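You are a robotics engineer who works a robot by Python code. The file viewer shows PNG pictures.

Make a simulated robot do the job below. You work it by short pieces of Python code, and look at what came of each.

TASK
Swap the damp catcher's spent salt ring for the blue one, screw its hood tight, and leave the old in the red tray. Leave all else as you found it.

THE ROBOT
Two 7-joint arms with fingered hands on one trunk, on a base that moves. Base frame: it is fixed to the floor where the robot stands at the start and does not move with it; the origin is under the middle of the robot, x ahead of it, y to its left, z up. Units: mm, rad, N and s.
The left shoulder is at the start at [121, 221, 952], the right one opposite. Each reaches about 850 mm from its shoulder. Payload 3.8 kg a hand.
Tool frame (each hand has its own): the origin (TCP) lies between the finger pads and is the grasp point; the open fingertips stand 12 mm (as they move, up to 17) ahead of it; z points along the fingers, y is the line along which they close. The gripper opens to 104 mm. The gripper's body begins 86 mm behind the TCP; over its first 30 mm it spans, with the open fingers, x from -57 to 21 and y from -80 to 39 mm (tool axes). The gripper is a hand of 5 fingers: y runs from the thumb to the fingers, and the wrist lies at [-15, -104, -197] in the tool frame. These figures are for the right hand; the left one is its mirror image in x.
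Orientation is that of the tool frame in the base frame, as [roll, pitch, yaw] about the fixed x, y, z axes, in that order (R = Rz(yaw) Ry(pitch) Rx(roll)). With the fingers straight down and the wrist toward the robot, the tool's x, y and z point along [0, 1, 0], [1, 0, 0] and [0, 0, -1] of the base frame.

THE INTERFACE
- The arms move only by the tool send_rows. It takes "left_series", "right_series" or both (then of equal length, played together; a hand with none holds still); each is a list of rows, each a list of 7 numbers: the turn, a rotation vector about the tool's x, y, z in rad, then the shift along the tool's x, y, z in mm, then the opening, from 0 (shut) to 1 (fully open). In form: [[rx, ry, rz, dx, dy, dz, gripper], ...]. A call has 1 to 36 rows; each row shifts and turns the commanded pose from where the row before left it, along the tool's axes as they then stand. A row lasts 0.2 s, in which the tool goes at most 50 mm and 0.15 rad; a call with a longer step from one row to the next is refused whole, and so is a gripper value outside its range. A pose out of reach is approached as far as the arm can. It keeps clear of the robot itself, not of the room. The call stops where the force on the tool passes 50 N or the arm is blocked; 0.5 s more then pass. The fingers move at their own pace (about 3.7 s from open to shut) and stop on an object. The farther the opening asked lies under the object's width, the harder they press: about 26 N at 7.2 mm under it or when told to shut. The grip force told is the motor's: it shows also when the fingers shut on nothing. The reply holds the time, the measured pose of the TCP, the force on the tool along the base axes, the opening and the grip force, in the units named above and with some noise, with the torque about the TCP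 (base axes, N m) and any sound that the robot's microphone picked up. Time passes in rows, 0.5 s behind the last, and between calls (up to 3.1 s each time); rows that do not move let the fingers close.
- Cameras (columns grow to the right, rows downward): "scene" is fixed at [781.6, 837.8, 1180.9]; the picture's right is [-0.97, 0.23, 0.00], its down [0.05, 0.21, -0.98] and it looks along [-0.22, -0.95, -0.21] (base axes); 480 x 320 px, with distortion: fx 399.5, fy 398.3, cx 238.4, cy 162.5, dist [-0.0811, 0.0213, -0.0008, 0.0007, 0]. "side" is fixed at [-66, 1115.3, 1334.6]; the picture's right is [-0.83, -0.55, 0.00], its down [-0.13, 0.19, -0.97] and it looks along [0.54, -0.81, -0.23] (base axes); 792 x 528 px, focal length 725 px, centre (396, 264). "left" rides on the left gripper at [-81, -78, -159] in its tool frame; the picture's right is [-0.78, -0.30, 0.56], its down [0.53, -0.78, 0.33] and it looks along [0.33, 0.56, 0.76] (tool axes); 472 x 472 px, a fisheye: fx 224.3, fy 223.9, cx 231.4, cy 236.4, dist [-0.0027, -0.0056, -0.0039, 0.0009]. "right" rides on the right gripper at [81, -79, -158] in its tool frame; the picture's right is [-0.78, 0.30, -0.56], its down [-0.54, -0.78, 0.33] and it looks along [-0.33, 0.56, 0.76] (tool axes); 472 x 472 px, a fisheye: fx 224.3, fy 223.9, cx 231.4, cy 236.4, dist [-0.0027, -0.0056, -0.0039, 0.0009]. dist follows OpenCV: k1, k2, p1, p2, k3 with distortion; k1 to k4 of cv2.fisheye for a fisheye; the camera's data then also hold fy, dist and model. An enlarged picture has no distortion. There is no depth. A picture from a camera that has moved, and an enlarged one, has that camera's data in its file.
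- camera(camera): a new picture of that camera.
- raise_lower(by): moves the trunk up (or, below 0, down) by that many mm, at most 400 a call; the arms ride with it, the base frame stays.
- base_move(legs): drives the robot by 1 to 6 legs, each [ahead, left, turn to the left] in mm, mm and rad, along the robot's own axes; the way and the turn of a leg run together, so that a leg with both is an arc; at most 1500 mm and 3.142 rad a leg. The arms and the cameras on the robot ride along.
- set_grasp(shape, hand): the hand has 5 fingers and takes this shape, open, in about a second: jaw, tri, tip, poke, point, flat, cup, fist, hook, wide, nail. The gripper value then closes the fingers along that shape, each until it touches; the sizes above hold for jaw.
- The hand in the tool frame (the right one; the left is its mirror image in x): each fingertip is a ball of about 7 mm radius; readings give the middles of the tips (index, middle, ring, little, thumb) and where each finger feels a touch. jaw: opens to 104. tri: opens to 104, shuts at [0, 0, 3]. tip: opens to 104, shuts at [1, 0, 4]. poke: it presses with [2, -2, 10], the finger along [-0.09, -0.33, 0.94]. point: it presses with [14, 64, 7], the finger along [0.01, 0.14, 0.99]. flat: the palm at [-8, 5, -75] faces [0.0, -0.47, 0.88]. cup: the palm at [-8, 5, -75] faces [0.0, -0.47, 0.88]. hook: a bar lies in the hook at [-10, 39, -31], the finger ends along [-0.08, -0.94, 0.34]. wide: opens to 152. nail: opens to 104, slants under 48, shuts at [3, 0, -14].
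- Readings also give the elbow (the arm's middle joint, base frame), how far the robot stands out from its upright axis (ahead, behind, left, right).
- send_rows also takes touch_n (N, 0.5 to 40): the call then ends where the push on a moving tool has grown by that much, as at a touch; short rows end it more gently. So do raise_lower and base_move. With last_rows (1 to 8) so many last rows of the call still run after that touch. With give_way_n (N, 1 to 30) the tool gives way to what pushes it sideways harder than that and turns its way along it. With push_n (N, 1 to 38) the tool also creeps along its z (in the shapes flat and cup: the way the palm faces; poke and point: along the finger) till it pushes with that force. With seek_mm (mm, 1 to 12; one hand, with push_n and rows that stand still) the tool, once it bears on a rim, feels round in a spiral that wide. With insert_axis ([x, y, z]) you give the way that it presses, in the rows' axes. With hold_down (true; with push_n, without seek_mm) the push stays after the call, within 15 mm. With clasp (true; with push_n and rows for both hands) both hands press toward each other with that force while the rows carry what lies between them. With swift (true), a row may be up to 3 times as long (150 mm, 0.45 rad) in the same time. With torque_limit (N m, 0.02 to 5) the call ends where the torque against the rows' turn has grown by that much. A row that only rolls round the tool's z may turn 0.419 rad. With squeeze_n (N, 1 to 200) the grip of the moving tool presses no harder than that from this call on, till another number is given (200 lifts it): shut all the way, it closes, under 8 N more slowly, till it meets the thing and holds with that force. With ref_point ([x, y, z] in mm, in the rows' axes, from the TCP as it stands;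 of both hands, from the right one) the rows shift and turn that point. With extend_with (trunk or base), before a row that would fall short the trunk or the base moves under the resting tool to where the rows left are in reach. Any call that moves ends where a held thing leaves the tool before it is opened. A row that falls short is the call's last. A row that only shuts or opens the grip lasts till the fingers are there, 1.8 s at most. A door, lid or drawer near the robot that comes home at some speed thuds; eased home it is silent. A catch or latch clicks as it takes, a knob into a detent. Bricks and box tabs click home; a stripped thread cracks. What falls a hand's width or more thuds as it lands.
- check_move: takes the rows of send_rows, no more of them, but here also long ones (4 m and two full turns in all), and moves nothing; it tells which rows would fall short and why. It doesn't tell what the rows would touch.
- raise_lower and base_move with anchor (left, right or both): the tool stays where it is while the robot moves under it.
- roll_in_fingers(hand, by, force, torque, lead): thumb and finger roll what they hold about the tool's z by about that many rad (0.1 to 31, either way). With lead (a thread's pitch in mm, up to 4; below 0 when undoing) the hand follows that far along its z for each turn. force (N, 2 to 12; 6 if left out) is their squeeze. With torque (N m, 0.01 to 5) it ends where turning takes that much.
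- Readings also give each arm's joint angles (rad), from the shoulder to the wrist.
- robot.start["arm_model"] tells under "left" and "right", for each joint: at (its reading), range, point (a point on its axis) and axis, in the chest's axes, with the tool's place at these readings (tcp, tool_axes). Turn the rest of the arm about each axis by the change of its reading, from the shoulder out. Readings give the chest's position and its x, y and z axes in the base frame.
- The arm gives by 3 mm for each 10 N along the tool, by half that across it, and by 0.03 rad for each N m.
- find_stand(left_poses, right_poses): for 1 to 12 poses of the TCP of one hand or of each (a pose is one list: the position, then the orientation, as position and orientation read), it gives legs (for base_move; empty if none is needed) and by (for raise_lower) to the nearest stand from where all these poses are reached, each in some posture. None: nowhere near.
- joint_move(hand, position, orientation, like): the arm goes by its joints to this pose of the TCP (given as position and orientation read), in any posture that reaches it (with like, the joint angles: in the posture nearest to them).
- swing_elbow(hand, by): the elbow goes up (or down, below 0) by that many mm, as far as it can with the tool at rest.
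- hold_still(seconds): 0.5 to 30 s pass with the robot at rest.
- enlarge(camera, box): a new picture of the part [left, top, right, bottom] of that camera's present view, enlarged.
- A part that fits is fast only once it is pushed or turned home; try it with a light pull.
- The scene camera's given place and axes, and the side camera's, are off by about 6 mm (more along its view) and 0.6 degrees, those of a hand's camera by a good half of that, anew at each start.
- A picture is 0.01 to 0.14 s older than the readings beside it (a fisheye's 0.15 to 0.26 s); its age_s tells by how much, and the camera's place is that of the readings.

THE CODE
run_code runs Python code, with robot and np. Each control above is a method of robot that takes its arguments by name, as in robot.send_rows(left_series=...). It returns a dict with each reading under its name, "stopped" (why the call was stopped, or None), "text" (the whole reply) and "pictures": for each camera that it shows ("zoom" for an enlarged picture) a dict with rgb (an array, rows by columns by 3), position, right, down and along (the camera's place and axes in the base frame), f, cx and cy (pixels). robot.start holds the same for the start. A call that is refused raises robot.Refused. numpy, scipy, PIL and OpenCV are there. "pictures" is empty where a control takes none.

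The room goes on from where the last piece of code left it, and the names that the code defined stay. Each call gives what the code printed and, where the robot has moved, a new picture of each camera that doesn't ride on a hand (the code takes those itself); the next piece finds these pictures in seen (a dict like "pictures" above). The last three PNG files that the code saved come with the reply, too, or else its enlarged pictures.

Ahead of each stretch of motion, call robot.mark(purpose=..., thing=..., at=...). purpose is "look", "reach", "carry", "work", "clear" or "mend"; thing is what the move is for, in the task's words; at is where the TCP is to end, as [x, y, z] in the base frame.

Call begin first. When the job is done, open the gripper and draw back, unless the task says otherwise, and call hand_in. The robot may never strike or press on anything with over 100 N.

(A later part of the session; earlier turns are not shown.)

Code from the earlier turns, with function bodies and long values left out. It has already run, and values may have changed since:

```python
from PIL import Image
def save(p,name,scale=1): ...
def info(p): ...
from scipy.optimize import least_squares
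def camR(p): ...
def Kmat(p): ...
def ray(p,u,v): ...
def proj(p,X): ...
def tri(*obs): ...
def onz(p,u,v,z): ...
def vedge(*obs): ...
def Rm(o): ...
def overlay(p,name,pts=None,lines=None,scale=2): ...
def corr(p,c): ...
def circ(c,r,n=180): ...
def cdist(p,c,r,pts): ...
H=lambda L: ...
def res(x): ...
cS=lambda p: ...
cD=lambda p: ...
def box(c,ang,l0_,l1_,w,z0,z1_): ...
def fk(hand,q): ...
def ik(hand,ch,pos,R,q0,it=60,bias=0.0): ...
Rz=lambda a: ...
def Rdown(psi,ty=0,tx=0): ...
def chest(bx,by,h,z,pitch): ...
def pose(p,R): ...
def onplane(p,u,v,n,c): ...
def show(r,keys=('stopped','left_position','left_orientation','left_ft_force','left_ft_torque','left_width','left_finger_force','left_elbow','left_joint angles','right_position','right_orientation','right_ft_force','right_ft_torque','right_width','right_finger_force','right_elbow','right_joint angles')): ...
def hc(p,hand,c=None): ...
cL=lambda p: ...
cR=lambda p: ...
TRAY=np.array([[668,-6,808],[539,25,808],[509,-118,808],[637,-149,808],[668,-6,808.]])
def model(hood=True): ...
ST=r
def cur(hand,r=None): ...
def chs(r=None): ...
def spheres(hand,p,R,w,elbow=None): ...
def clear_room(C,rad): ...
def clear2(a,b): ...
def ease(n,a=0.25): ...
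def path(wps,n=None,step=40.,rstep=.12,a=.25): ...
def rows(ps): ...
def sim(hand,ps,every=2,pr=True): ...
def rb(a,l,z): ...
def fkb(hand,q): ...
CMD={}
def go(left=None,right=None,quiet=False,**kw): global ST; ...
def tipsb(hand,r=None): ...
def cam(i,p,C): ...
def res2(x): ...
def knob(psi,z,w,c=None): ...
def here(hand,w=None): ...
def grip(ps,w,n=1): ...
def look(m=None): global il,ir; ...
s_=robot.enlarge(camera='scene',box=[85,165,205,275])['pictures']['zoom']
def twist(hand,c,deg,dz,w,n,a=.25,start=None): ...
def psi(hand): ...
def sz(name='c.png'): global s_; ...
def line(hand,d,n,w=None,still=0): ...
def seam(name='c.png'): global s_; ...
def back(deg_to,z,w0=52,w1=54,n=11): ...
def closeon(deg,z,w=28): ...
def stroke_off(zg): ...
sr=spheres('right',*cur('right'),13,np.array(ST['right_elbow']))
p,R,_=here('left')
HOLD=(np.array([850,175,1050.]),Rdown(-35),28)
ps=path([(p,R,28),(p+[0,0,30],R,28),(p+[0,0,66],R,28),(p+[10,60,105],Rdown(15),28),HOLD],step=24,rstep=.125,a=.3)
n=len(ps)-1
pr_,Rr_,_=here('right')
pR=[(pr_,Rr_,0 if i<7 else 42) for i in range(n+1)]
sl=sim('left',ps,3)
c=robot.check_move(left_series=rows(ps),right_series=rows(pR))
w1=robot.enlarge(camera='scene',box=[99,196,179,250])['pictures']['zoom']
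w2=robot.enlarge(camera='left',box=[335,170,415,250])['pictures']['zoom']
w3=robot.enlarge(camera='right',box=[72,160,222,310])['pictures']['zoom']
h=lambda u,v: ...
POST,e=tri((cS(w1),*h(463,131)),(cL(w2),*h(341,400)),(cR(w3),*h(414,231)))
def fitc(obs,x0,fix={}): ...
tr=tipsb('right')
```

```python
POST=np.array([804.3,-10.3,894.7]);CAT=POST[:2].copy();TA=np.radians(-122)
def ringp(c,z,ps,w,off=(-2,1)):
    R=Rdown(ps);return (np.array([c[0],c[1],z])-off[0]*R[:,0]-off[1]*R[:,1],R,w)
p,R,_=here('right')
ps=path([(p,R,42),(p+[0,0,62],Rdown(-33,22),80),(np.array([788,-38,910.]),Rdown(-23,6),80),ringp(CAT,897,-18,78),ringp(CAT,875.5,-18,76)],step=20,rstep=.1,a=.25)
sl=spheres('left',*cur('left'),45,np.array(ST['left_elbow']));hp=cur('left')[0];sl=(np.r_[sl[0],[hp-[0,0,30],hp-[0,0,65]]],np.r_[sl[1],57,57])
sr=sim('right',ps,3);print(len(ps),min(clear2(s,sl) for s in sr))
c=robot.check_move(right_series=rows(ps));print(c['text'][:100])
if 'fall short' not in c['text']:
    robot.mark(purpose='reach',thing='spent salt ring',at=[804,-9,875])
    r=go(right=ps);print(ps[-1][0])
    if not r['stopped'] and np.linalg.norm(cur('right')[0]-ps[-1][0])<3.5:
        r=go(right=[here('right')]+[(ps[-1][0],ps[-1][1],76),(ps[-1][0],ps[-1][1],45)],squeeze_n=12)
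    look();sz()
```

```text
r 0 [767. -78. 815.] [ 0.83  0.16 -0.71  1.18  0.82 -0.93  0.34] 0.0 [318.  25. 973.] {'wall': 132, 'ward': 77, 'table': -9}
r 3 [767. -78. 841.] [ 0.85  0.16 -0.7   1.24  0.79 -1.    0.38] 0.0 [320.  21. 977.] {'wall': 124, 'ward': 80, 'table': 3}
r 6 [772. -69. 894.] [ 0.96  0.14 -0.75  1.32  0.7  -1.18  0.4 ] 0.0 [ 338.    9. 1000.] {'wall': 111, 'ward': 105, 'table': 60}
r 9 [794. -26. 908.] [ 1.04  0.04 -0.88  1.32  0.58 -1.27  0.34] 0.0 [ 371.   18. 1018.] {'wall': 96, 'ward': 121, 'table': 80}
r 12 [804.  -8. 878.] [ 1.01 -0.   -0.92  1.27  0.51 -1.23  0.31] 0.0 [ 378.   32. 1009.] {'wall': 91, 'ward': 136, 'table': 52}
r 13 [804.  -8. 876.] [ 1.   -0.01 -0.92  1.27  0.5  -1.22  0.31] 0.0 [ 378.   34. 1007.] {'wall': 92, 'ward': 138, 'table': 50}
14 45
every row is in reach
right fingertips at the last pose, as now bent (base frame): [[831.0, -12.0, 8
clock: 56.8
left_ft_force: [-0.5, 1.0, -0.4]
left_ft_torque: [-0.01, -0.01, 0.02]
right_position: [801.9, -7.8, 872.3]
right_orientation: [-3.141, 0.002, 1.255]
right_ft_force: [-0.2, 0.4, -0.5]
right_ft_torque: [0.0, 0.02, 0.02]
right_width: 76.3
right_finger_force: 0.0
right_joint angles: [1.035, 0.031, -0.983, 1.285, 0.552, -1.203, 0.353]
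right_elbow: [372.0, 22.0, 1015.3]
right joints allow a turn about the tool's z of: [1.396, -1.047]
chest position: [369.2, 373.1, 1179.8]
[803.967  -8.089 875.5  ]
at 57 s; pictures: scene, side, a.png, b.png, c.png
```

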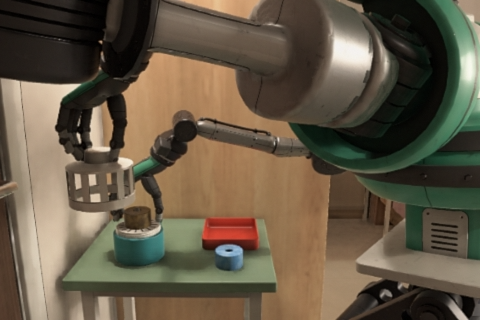

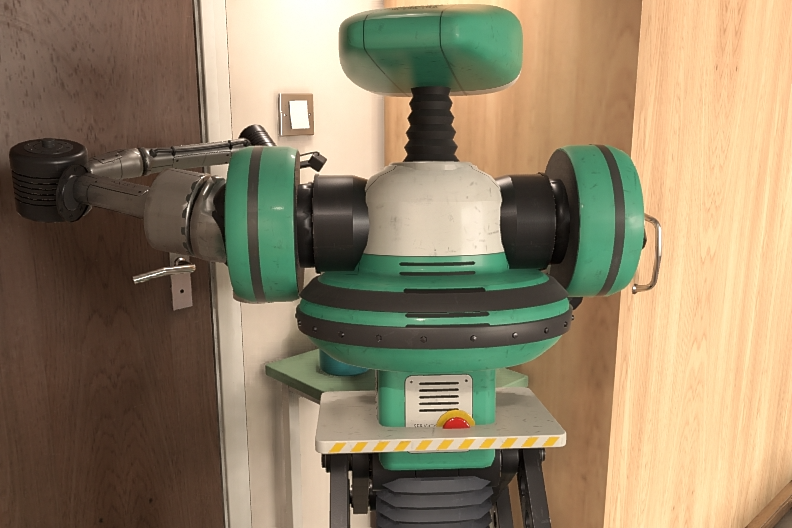

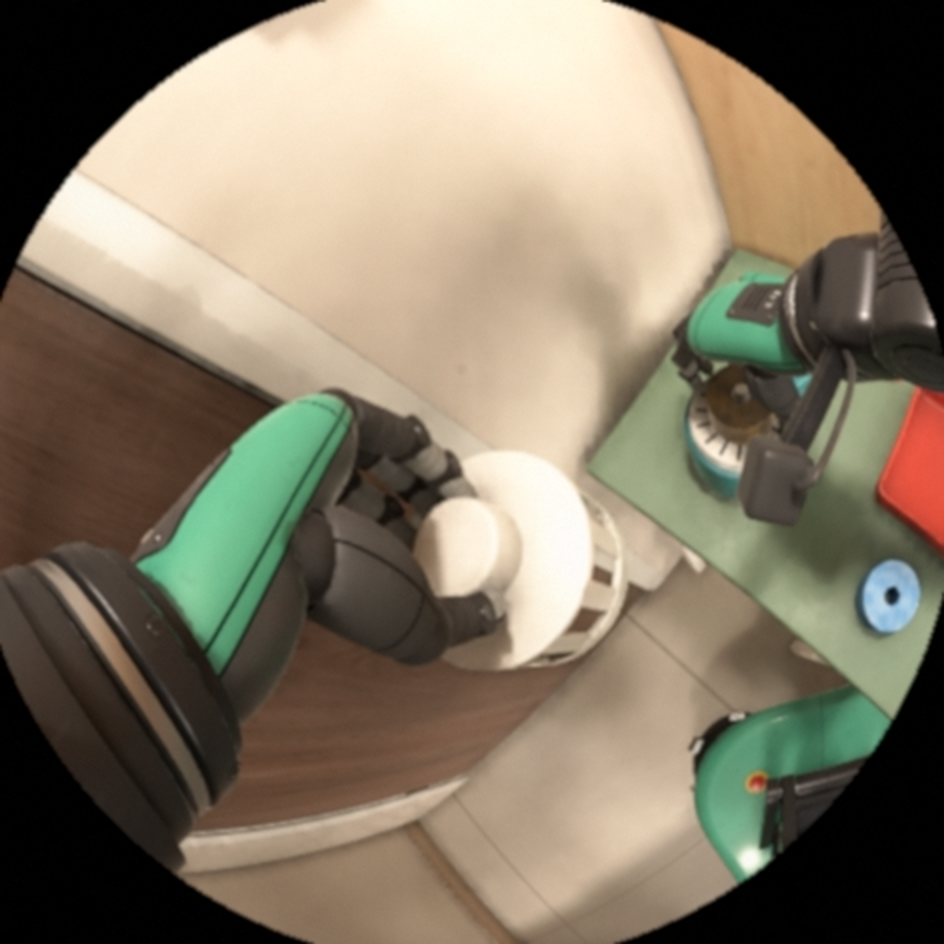

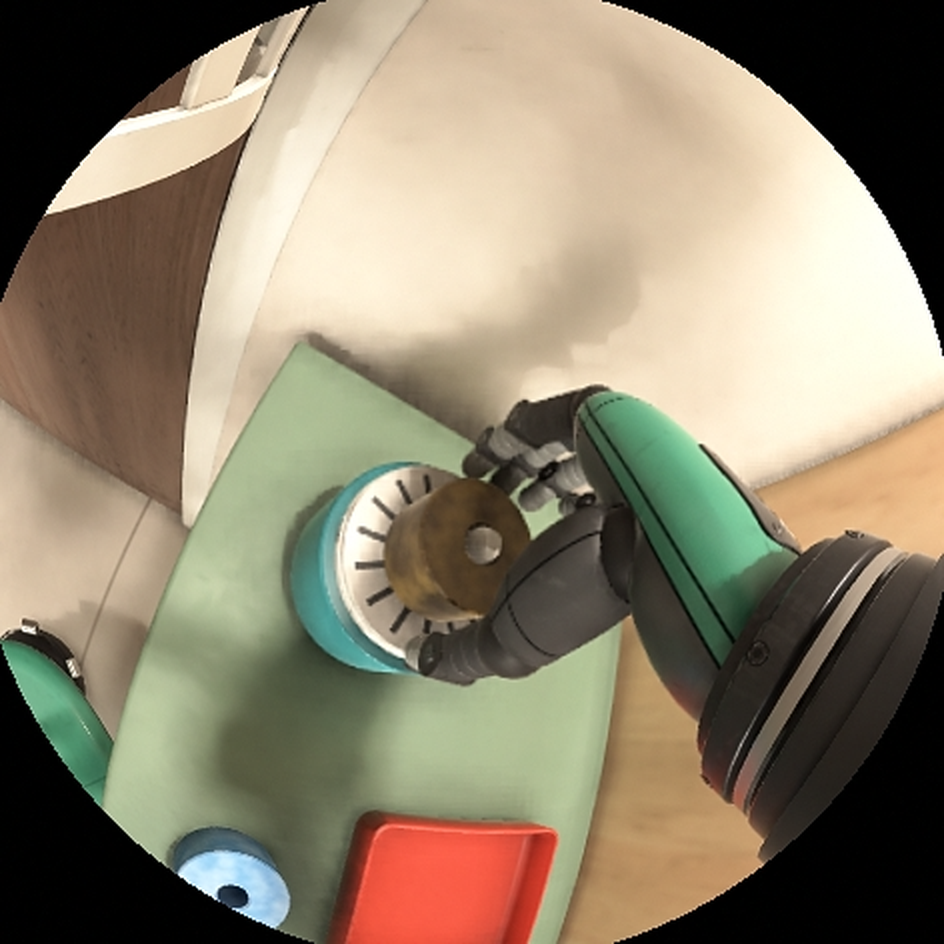

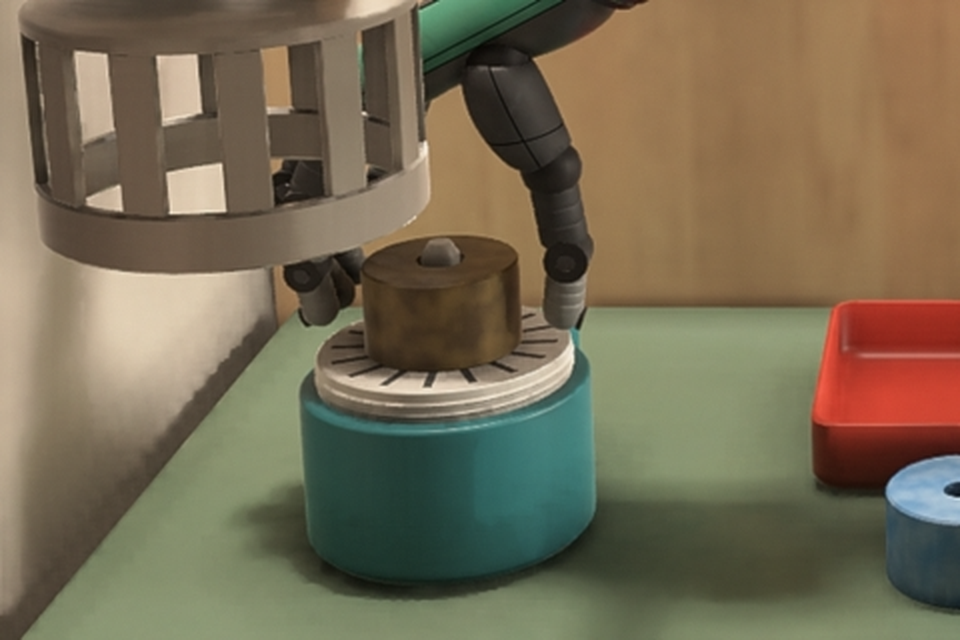

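```python
CMD['right']=(np.array([802.8,-7.6,873.3]),Rdown(-18),76)
r=go(right=grip([CMD['right']],45,1),squeeze_n=12);print(r['right_fingertips'])
G0=robot.enlarge(camera='right',box=[175,215,295,335])['pictures']['zoom'];save(G0,'b.png',2);sz();GP0=cur('right')
```

```text
clock: 58.1
left_ft_force: [0.3, -0.1, -0.2]
left_ft_torque: [-0.02, 0.03, -0.01]
right_position: [801.9, -8.3, 872.6]
right_orientation: [-3.141, 0.0, 1.253]
right_ft_force: [0.6, -0.6, 0.8]
right_mean force: [0.17, -0.08, 0.27]
right_ft_torque: [0.0, -0.04, -0.02]
right_width: 48.9
right_finger_force: 11.6
right_touch: [[5.8, 28.3, 4.0], [-8.4, 27.2, 4.2], -, -, [-0.7, -28.1, 3.1]]
right_joint angles: [1.035, 0.033, -0.983, 1.285, 0.552, -1.203, 0.354]
right_elbow: [372.0, 22.0, 1015.3]
right joints allow a turn about the tool's z of: [1.396, -1.047]
chest position: [369.2, 373.0, 1179.8]
[[6.1, 33.0, 3.9], [-11.6, 31.9, 3.2], [-27.3, 28.1, 0.0], [-42.2, 28.8, -11.6], [-0.1, -33.2, 2.0]]
at 58 s; pictures: scene, side, b.png, c.png
```

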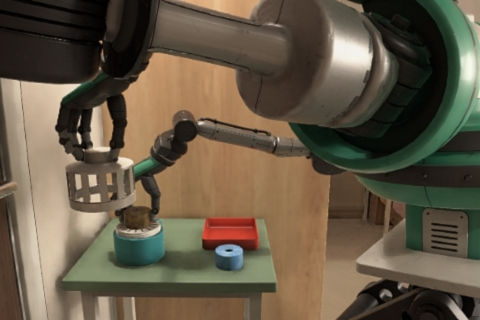

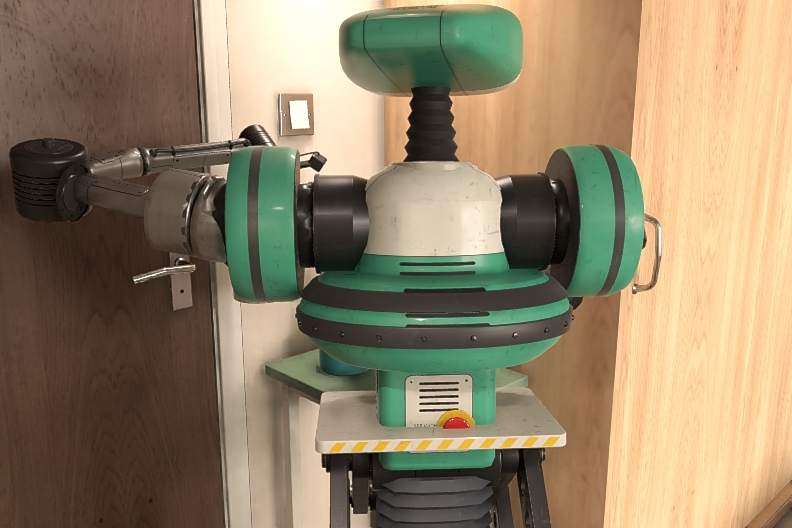

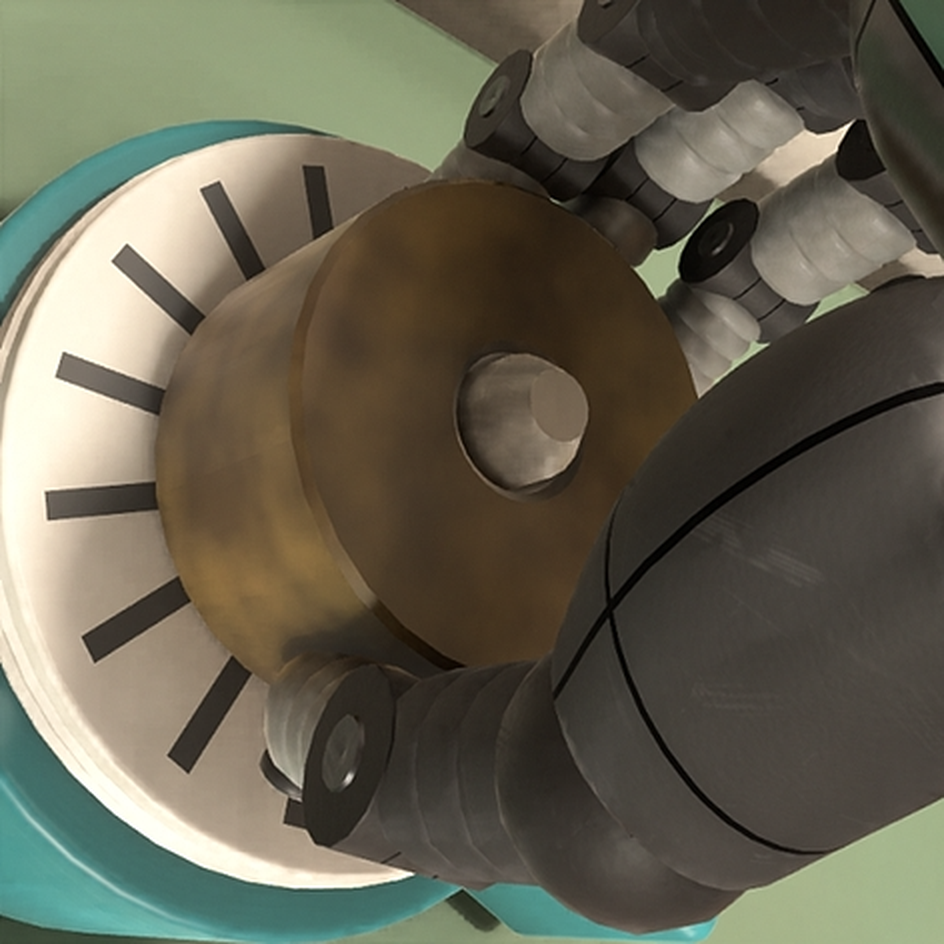

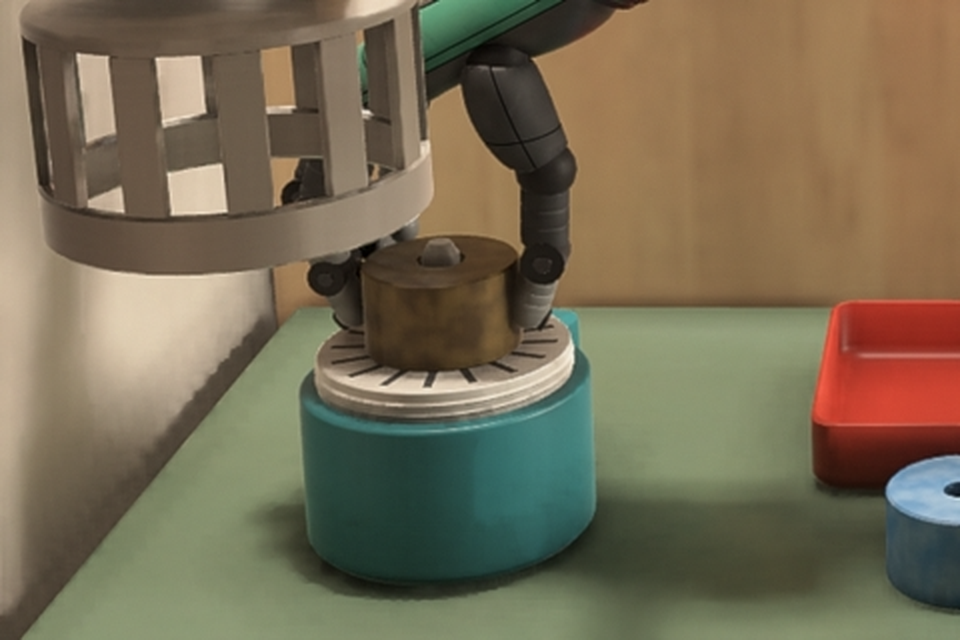

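```python
TC=TRAY[:4,:2].mean(0);print(TC)
robot.mark(purpose='carry',thing='spent salt ring',at=[float(TC[0]),float(TC[1]),802])
p,R,w=CMD['right']
r=go(right=path([(p,R,w),(p+[0,0,54],R,w)],n=7,a=.35),quiet=True);print(r['stopped'],r['right_position'],r['right_ft_force'],r['right_width'])
sz('a.png')
im=s_['rgb'].astype(int);teal=(im[...,2]-im[...,0]>25)&(im[...,1]-im[...,0]>25);rowsT=np.where(teal[150:,200:250].mean(1)>.5)[0]+150;print('tank rows',rowsT.min(),rowsT.max())
p,R,w=CMD['right']
ps=path([(p,R,w),(np.array([720,-25,925.]),Rdown(-22),w),ringp(TC+[15,3],865,-29,w),ringp(TC,811,-30,w)],step=30,a=.3)
sim('right',ps,4);c=robot.check_move(right_series=rows(ps));print(c['text'][:100])
if 'fall short' not in c['text'] and rowsT.max()>280 and not r['stopped']:
    r=go(right=ps,quiet=True);print(r['stopped'],r['right_position'],r['right_ft_force'],r['right_elbow'])
    p,R,w=CMD['right']
    r=go(right=[(p-[0,0,2.5*i],R,w) for i in range(7)],touch_n=2.5)
    ir=robot.camera(camera='right')['pictures']['right'];save(ir,'b.png',2)
    s_=robot.enlarge(camera='scene',box=[170,180,290,280])['pictures']['zoom'];save(s_,'c.png',2)
```

```text
[588.25 -62.  ]
None [803.9, -9.3, 928.6] [-0.1, -1.0, -1.0] 48.2
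tank rows 212 258
r 0 [803.  -8. 927.] [ 1.11  0.03 -0.95  1.33  0.6  -1.31  0.36] 0.0 [ 383.   14. 1032.] {'wall': 104, 'ward': 119, 'table': 101}
r 4 [750. -18. 926.] [ 1.01  0.17 -0.9   1.58  0.57 -1.4   0.4 ] 0.0 [ 338.    1. 1008.] {'wall': 153, 'ward': 96, 'table': 100}
r 8 [643. -46. 900.] [ 0.79  0.47 -0.8   1.93  0.56 -1.43  0.47] 0.0 [236.  -8. 978.] {'wall': 250, 'ward': 72, 'table': 74}
r 12 [590. -60. 824.] [ 0.57  0.63 -0.77  1.98  0.49 -1.24  0.5 ] 0.0 [170.  13. 962.] {'wall': 299, 'ward': 96, 'table': -2}
r 14 [588. -60. 811.] [ 0.54  0.63 -0.77  1.96  0.47 -1.21  0.49] 0.0 [167.  17. 958.] {'wall': 301, 'ward': 95, 'table': -8}
every row is in reach
right fingertips at the last pose, as now bent (base frame): [[620.0, -71.0, 8
at 60 s; pictures: scene, side, a.png
```

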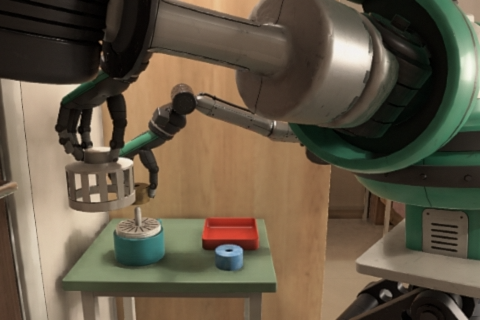

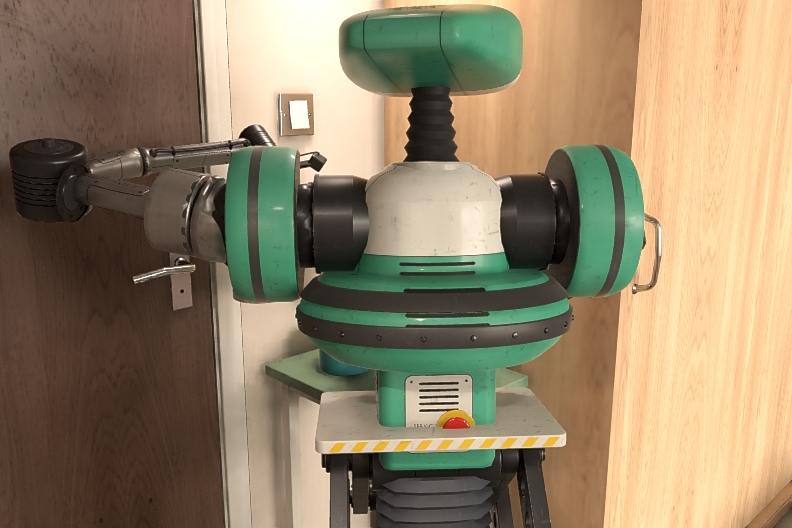

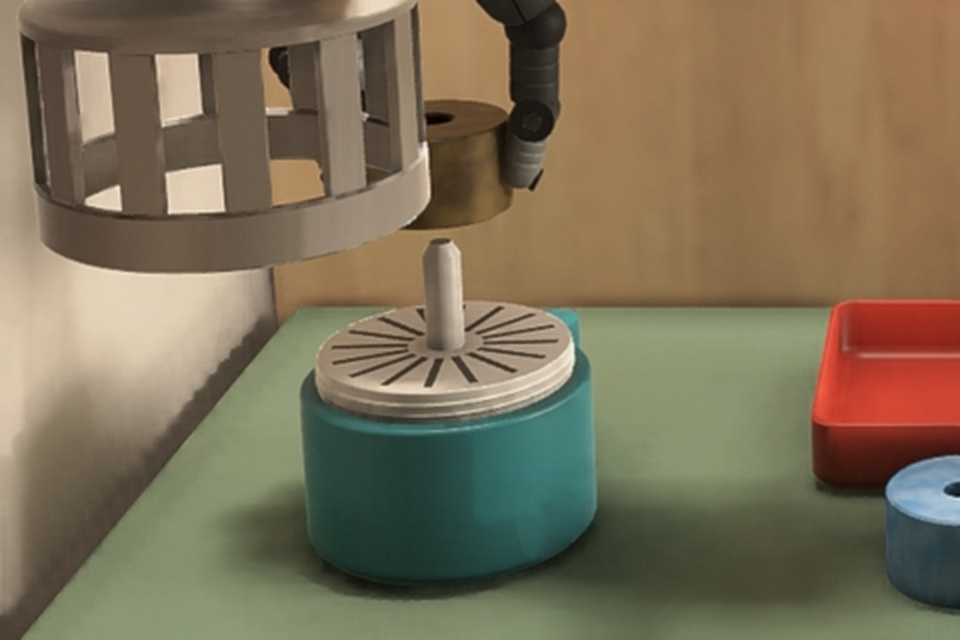

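```python
G1=robot.enlarge(camera='right',box=[175,215,295,335])['pictures']['zoom'];GP1=cur('right')
r=go(right=ps,quiet=True);print(r['stopped'],r['right_position'],r['right_ft_force'],r['right_elbow'])
p,R,w=CMD['right']
if not r['stopped']:
    r=go(right=[(p-[0,0,2.5*i],R,w) for i in range(7)],touch_n=2.5)
ir=robot.camera(camera='right')['pictures']['right'];overlay(cR(ir),'b.png',lines=model(False))
s_=robot.enlarge(camera='scene',box=[170,180,290,280])['pictures']['zoom'];save(s_,'c.png',2)
```

```text
None [589.4, -60.4, 811.2] [-0.9, 0.9, -1.3] [162.0, 5.7, 969.7]
clock: 64.9
left_ft_force: [0.5, -0.2, -0.5]
left_ft_torque: [0.0, -0.02, 0.01]
right_position: [588.2, -59.5, 804.3]
right_orientation: [3.141, 0.0, 1.048]
right_ft_force: [-0.8, -0.5, 0.2]
right_ft_torque: [-0.02, 0.0, -0.01]
right_width: 48.2
right_finger_force: 10.3
right_touch: [[6.0, 26.9, 4.1], [-8.3, 27.2, 4.3], -, -, [1.4, -28.1, 3.0]]
right_joint angles: [0.592, 0.665, -0.848, 1.946, 0.48, -1.164, 0.543]
right_elbow: [164.3, 8.5, 971.1]
right joints allow a turn about the tool's z of: [1.745, -3.491]
chest position: [369.2, 372.9, 1179.9]
stopped in row 6 (right hand): the force on the tool changed by as much as was asked; the commanded pose now lies on the row's line, as far along as the tool got
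at 65 s; pictures: scene, side, b.png, c.png
```

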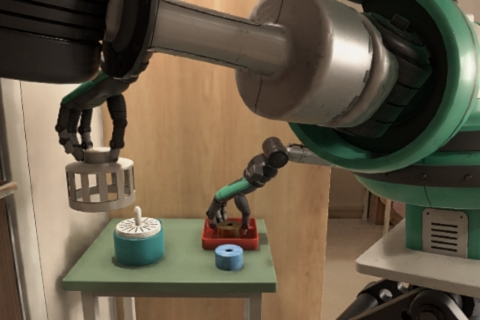

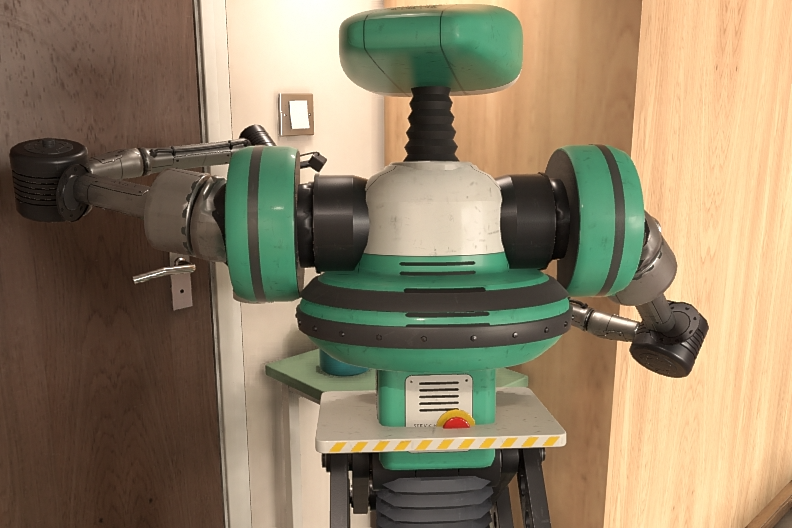

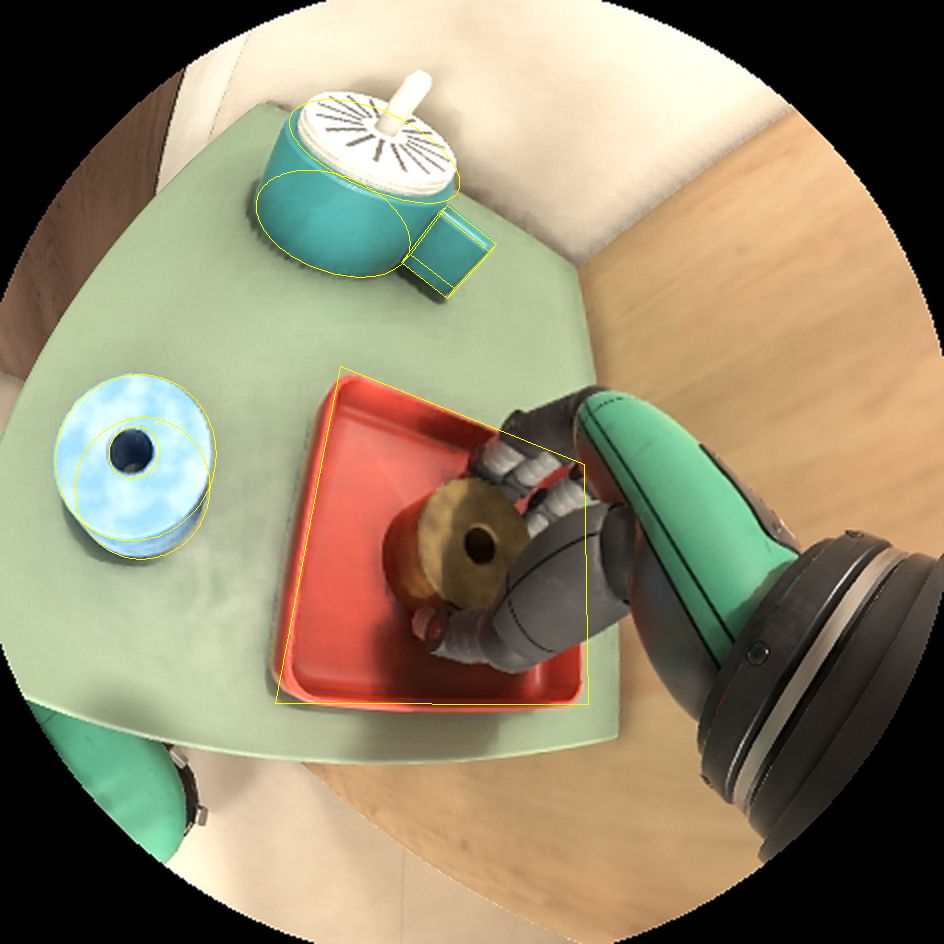

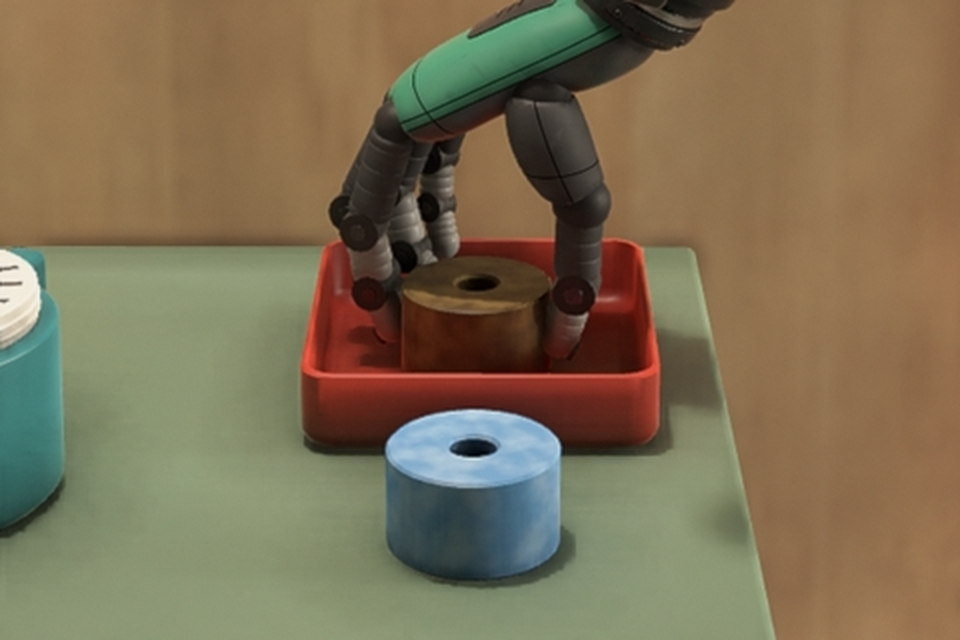

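```python
p,R,_=here('right');p=np.array([588.4,-59.8,803.8]);R=Rdown(-30)
print(onz(cR(ir),*h(131,451),813.6))
BLUE=np.array([618.8,71.4])
a=[(p,R,45)]+path([(p,R,68),(p+[0,2,36],R,70),(np.array([604,8,852.]),Rdown(-23),77),ringp(BLUE,835,-16,77,(-2,0)),ringp(BLUE,800.5,-16,75,(-2,0))],step=24,a=.25)
sr=sim('right',a,3);c=robot.check_move(right_series=rows(a));print(c['text'][:200])
if 'fall short' not in c['text']:
    robot.mark(purpose='clear',thing='spent salt ring',at=[588,-60,804])
    r=go(right=a[:2],quiet=True);print(r['right_width'],r['right_ft_force'])
    robot.mark(purpose='reach',thing='blue salt ring',at=[619,73,800])
    r=go(right=a[1:]);print(a[-1][0])
    ir=robot.camera(camera='right')['pictures']['right'];overlay(cR(ir),'b.png',lines=model(False))
    s_=robot.enlarge(camera='scene',box=[170,180,290,280])['pictures']['zoom'];save(s_,'c.png',2)
```

```text
[618.9  72.3 813.6]
r 0 [588. -60. 804.] [ 0.59  0.66 -0.84  1.95  0.48 -1.17  0.54] 0.0 [164.   8. 968.] {'wall': 301, 'ward': 95, 'table': -8}
r 3 [588. -60. 819.] [ 0.59  0.66 -0.82  1.98  0.49 -1.21  0.53] 0.0 [166.   6. 969.] {'wall': 293, 'ward': 94, 'table': -7}
r 6 [598. -15. 851.] [ 0.62  0.62 -0.84  2.09  0.5  -1.33  0.53] 0.0 [179.   7. 966.] {'wall': 290, 'ward': 101, 'table': 25}
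r 9 [615.  53. 846.] [ 0.6   0.53 -0.94  2.14  0.43 -1.36  0.52] 0.0 [199.  21. 951.] {'wall': 289, 'ward': 107, 'table': 20}
r 12 [619.  73. 804.] [ 0.54  0.51 -1.    2.08  0.35 -1.26  0.5 ] 0.0 [196.  36. 939.] {'wall': 290, 'ward': 124, 'table': -8}
r 13 [619.  73. 800.] [ 0.53  0.5  -1.    2.07  0.34 -1.25  0.5 ] 0.0 [195.  38. 938.] {'wall': 290, 'ward': 126, 'table': -8}
every row is in reach
right fingertips at the last pose, as now bent (base frame): [[652.0, 69.0, 796.0], [646.0, 53.0, 796.0], [637.0, 38.0, 800.0], [634.0, 25.0, 812.0], [587.0, 83.0, 797.0]]
70.2 [-0.1, -0.1, -0.4]
clock: 69.3
left_ft_force: [1.0, 1.1, -1.0]
left_ft_torque: [0.02, -0.01, 0.03]
right_position: [620.1, 74.6, 800.6]
right_orientation: [-3.141, -0.003, 1.291]
right_ft_force: [-0.2, 0.6, -0.2]
right_ft_torque: [-0.02, -0.01, 0.01]
right_width: 76.7
right_finger_force: 0.0
right_joint angles: [0.565, 0.522, -1.033, 2.065, 0.356, -1.237, 0.529]
right_elbow: [192.2, 28.3, 940.9]
right joints allow a turn about the tool's z of: [1.571, -3.665]
chest position: [369.1, 373.1, 1179.9]
[619.351  73.323 800.5  ]
at 69 s; pictures: scene, side, b.png, c.png
```

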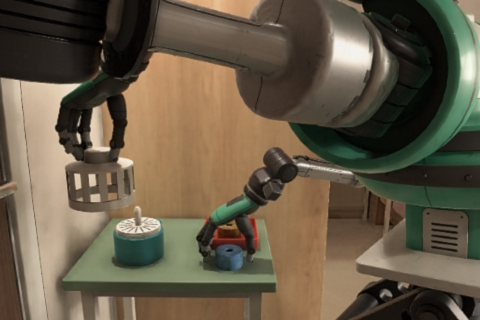

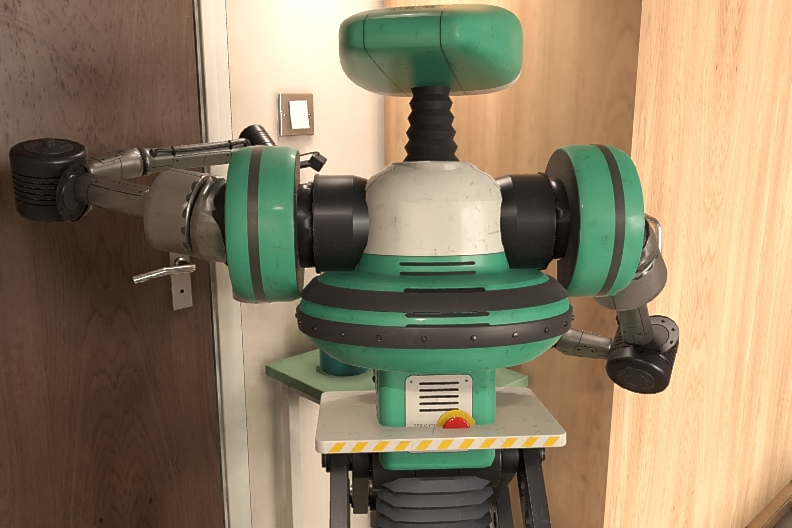

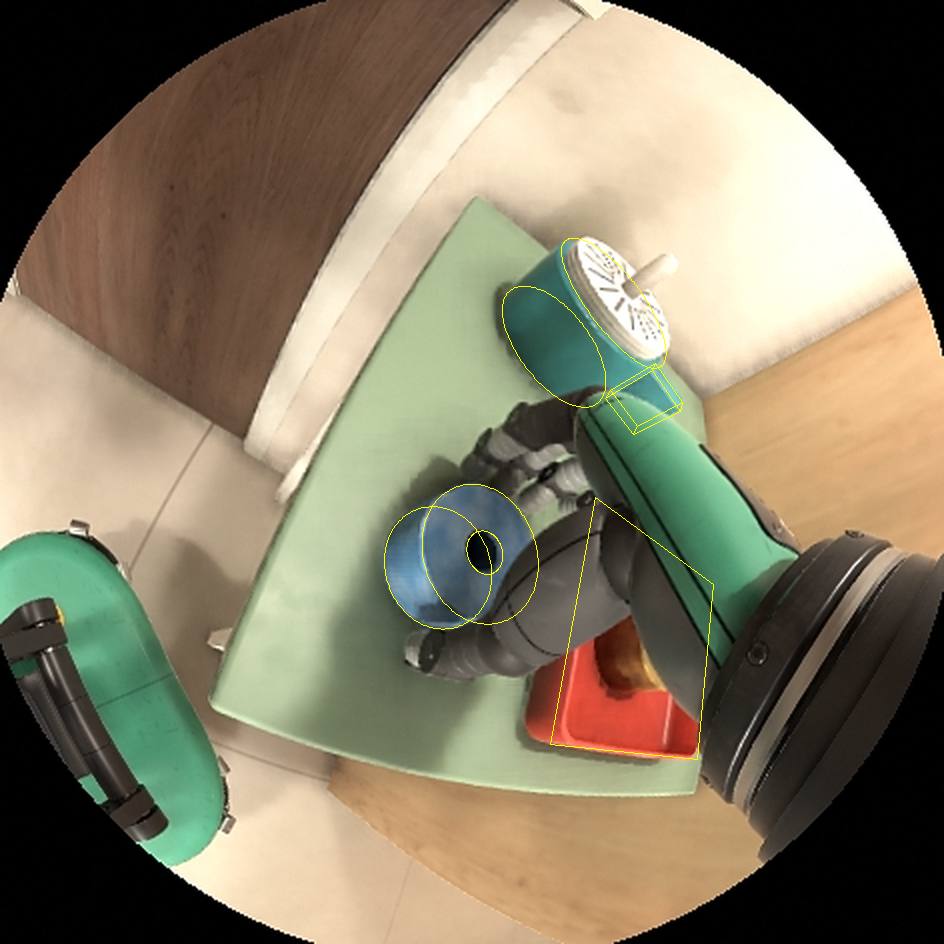

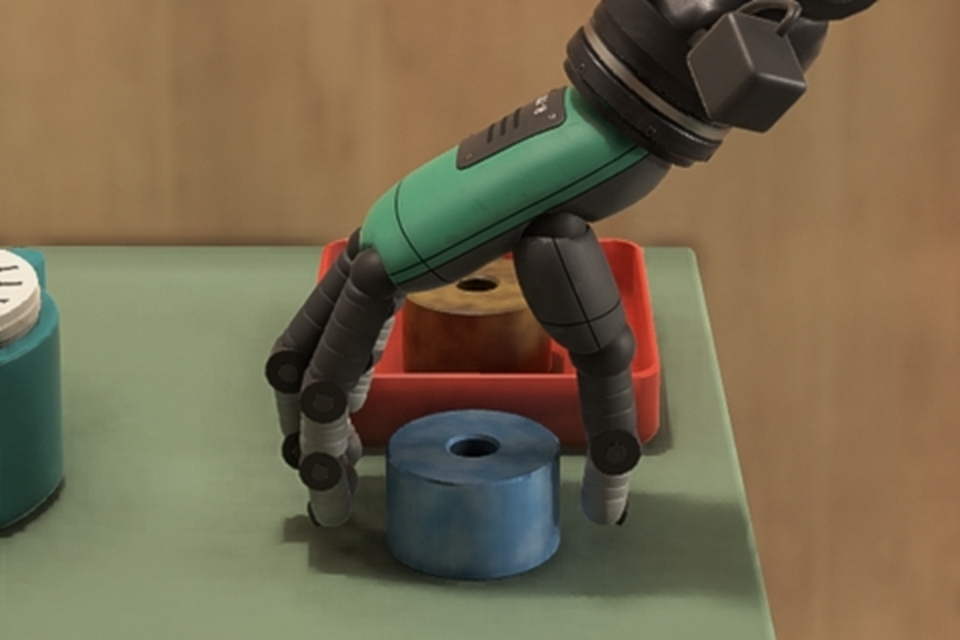

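```python
r=go(right=grip([CMD['right']],45,1),squeeze_n=12,quiet=True);print(r['right_width'],r['right_finger_force'],r['right_touch'],r['right_position'])
p,R,w=CMD['right'];p=(p+2*cur('right')[0])/3
ps=path([(p,R,w),(p+[4,-2,50],R,w),(np.array([700,36,922.]),Rdown(-17),w),(np.array([803,-8.3,924.]),Rdown(-18),w)],step=28,a=.3)
sr=sim('right',ps,3);print(min(clear2(s,sl) for s in sr));c=robot.check_move(right_series=rows(ps));print(c['text'][:100])
if 'fall short' not in c['text'] and r['right_finger_force']>8:
    robot.mark(purpose='carry',thing='blue salt ring',at=[803,-8,873])
    r=go(right=ps)
    G2=robot.enlarge(camera='right',box=[175,215,295,335])['pictures']['zoom']
    Image.fromarray(np.hstack([G1['rgb'],G2['rgb']])).resize((1888,944),Image.LANCZOS).save('a.png')
    w2=robot.enlarge(camera='left',box=[325,150,415,240])['pictures']['zoom'];save(w2,'b.png',2)
    w1=robot.enlarge(camera='scene',box=[99,180,179,234])['pictures']['zoom'];save(w1,'c.png',2)
```

```text
49.9 11.7 [[3.8, 28.5, 3.4], [-11.4, 27.3, 3.6], None, None, [-0.5, -27.9, 2.9]] [620.1, 74.4, 800.6]
r 0 [620.  74. 801.] [ 0.56  0.52 -1.03  2.07  0.35 -1.24  0.53] 0.0 [196.  32. 943.] {'wall': 301, 'ward': 119, 'table': -8}
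r 3 [621.  73. 827.] [ 0.58  0.5  -0.99  2.11  0.38 -1.32  0.51] 0.0 [202.  29. 944.] {'wall': 299, 'ward': 114, 'table': 1}
r 6 [648.  61. 892.] [ 0.72  0.4  -0.92  2.09  0.49 -1.48  0.49] 0.0 [247.  15. 957.] {'wall': 271, 'ward': 94, 'table': 66}
r 9 [711.  31. 922.] [ 0.88  0.23 -0.89  1.83  0.53 -1.49  0.43] 0.0 [311.  11. 981.] {'wall': 202, 'ward': 100, 'table': 96}
r 12 [779.   2. 924.] [ 1.01  0.06 -0.88  1.48  0.53 -1.38  0.35] 0.0 [ 366.   20. 1007.] {'wall': 130, 'ward': 121, 'table': 98}
r 15 [803.  -8. 924.] [ 1.05 -0.02 -0.87  1.33  0.52 -1.34  0.3 ] 0.0 [ 386.   28. 1019.] {'wall': 103, 'ward': 133, 'table': 98}
63
every row is in reach
right fingertips at the last pose, as now bent (base frame): [[835.0, -14.0, 9
clock: 74.1
left_ft_force: [-0.5, -0.1, -0.3]
left_ft_torque: [-0.02, -0.01, 0.01]
right_position: [802.1, -9.3, 924.7]
right_orientation: [3.14, 0.0, 1.256]
right_ft_force: [-0.6, 0.0, -1.1]
right_ft_torque: [0.0, 0.01, 0.02]
right_width: 48.8
right_finger_force: 12.3
right_touch: [[5.1, 27.5, 3.7], [-9.5, 27.0, 4.1], -, -, [-0.2, -29.0, 3.2]]
right_joint angles: [1.08, 0.016, -0.915, 1.335, 0.565, -1.316, 0.337]
right_elbow: [384.1, 17.7, 1023.6]
right joints allow a turn about the tool's z of: [1.396, -1.222]
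chest position: [369.2, 373.1, 1180.2]
at 74 s; pictures: scene, side, a.png, b.png, c.png
```

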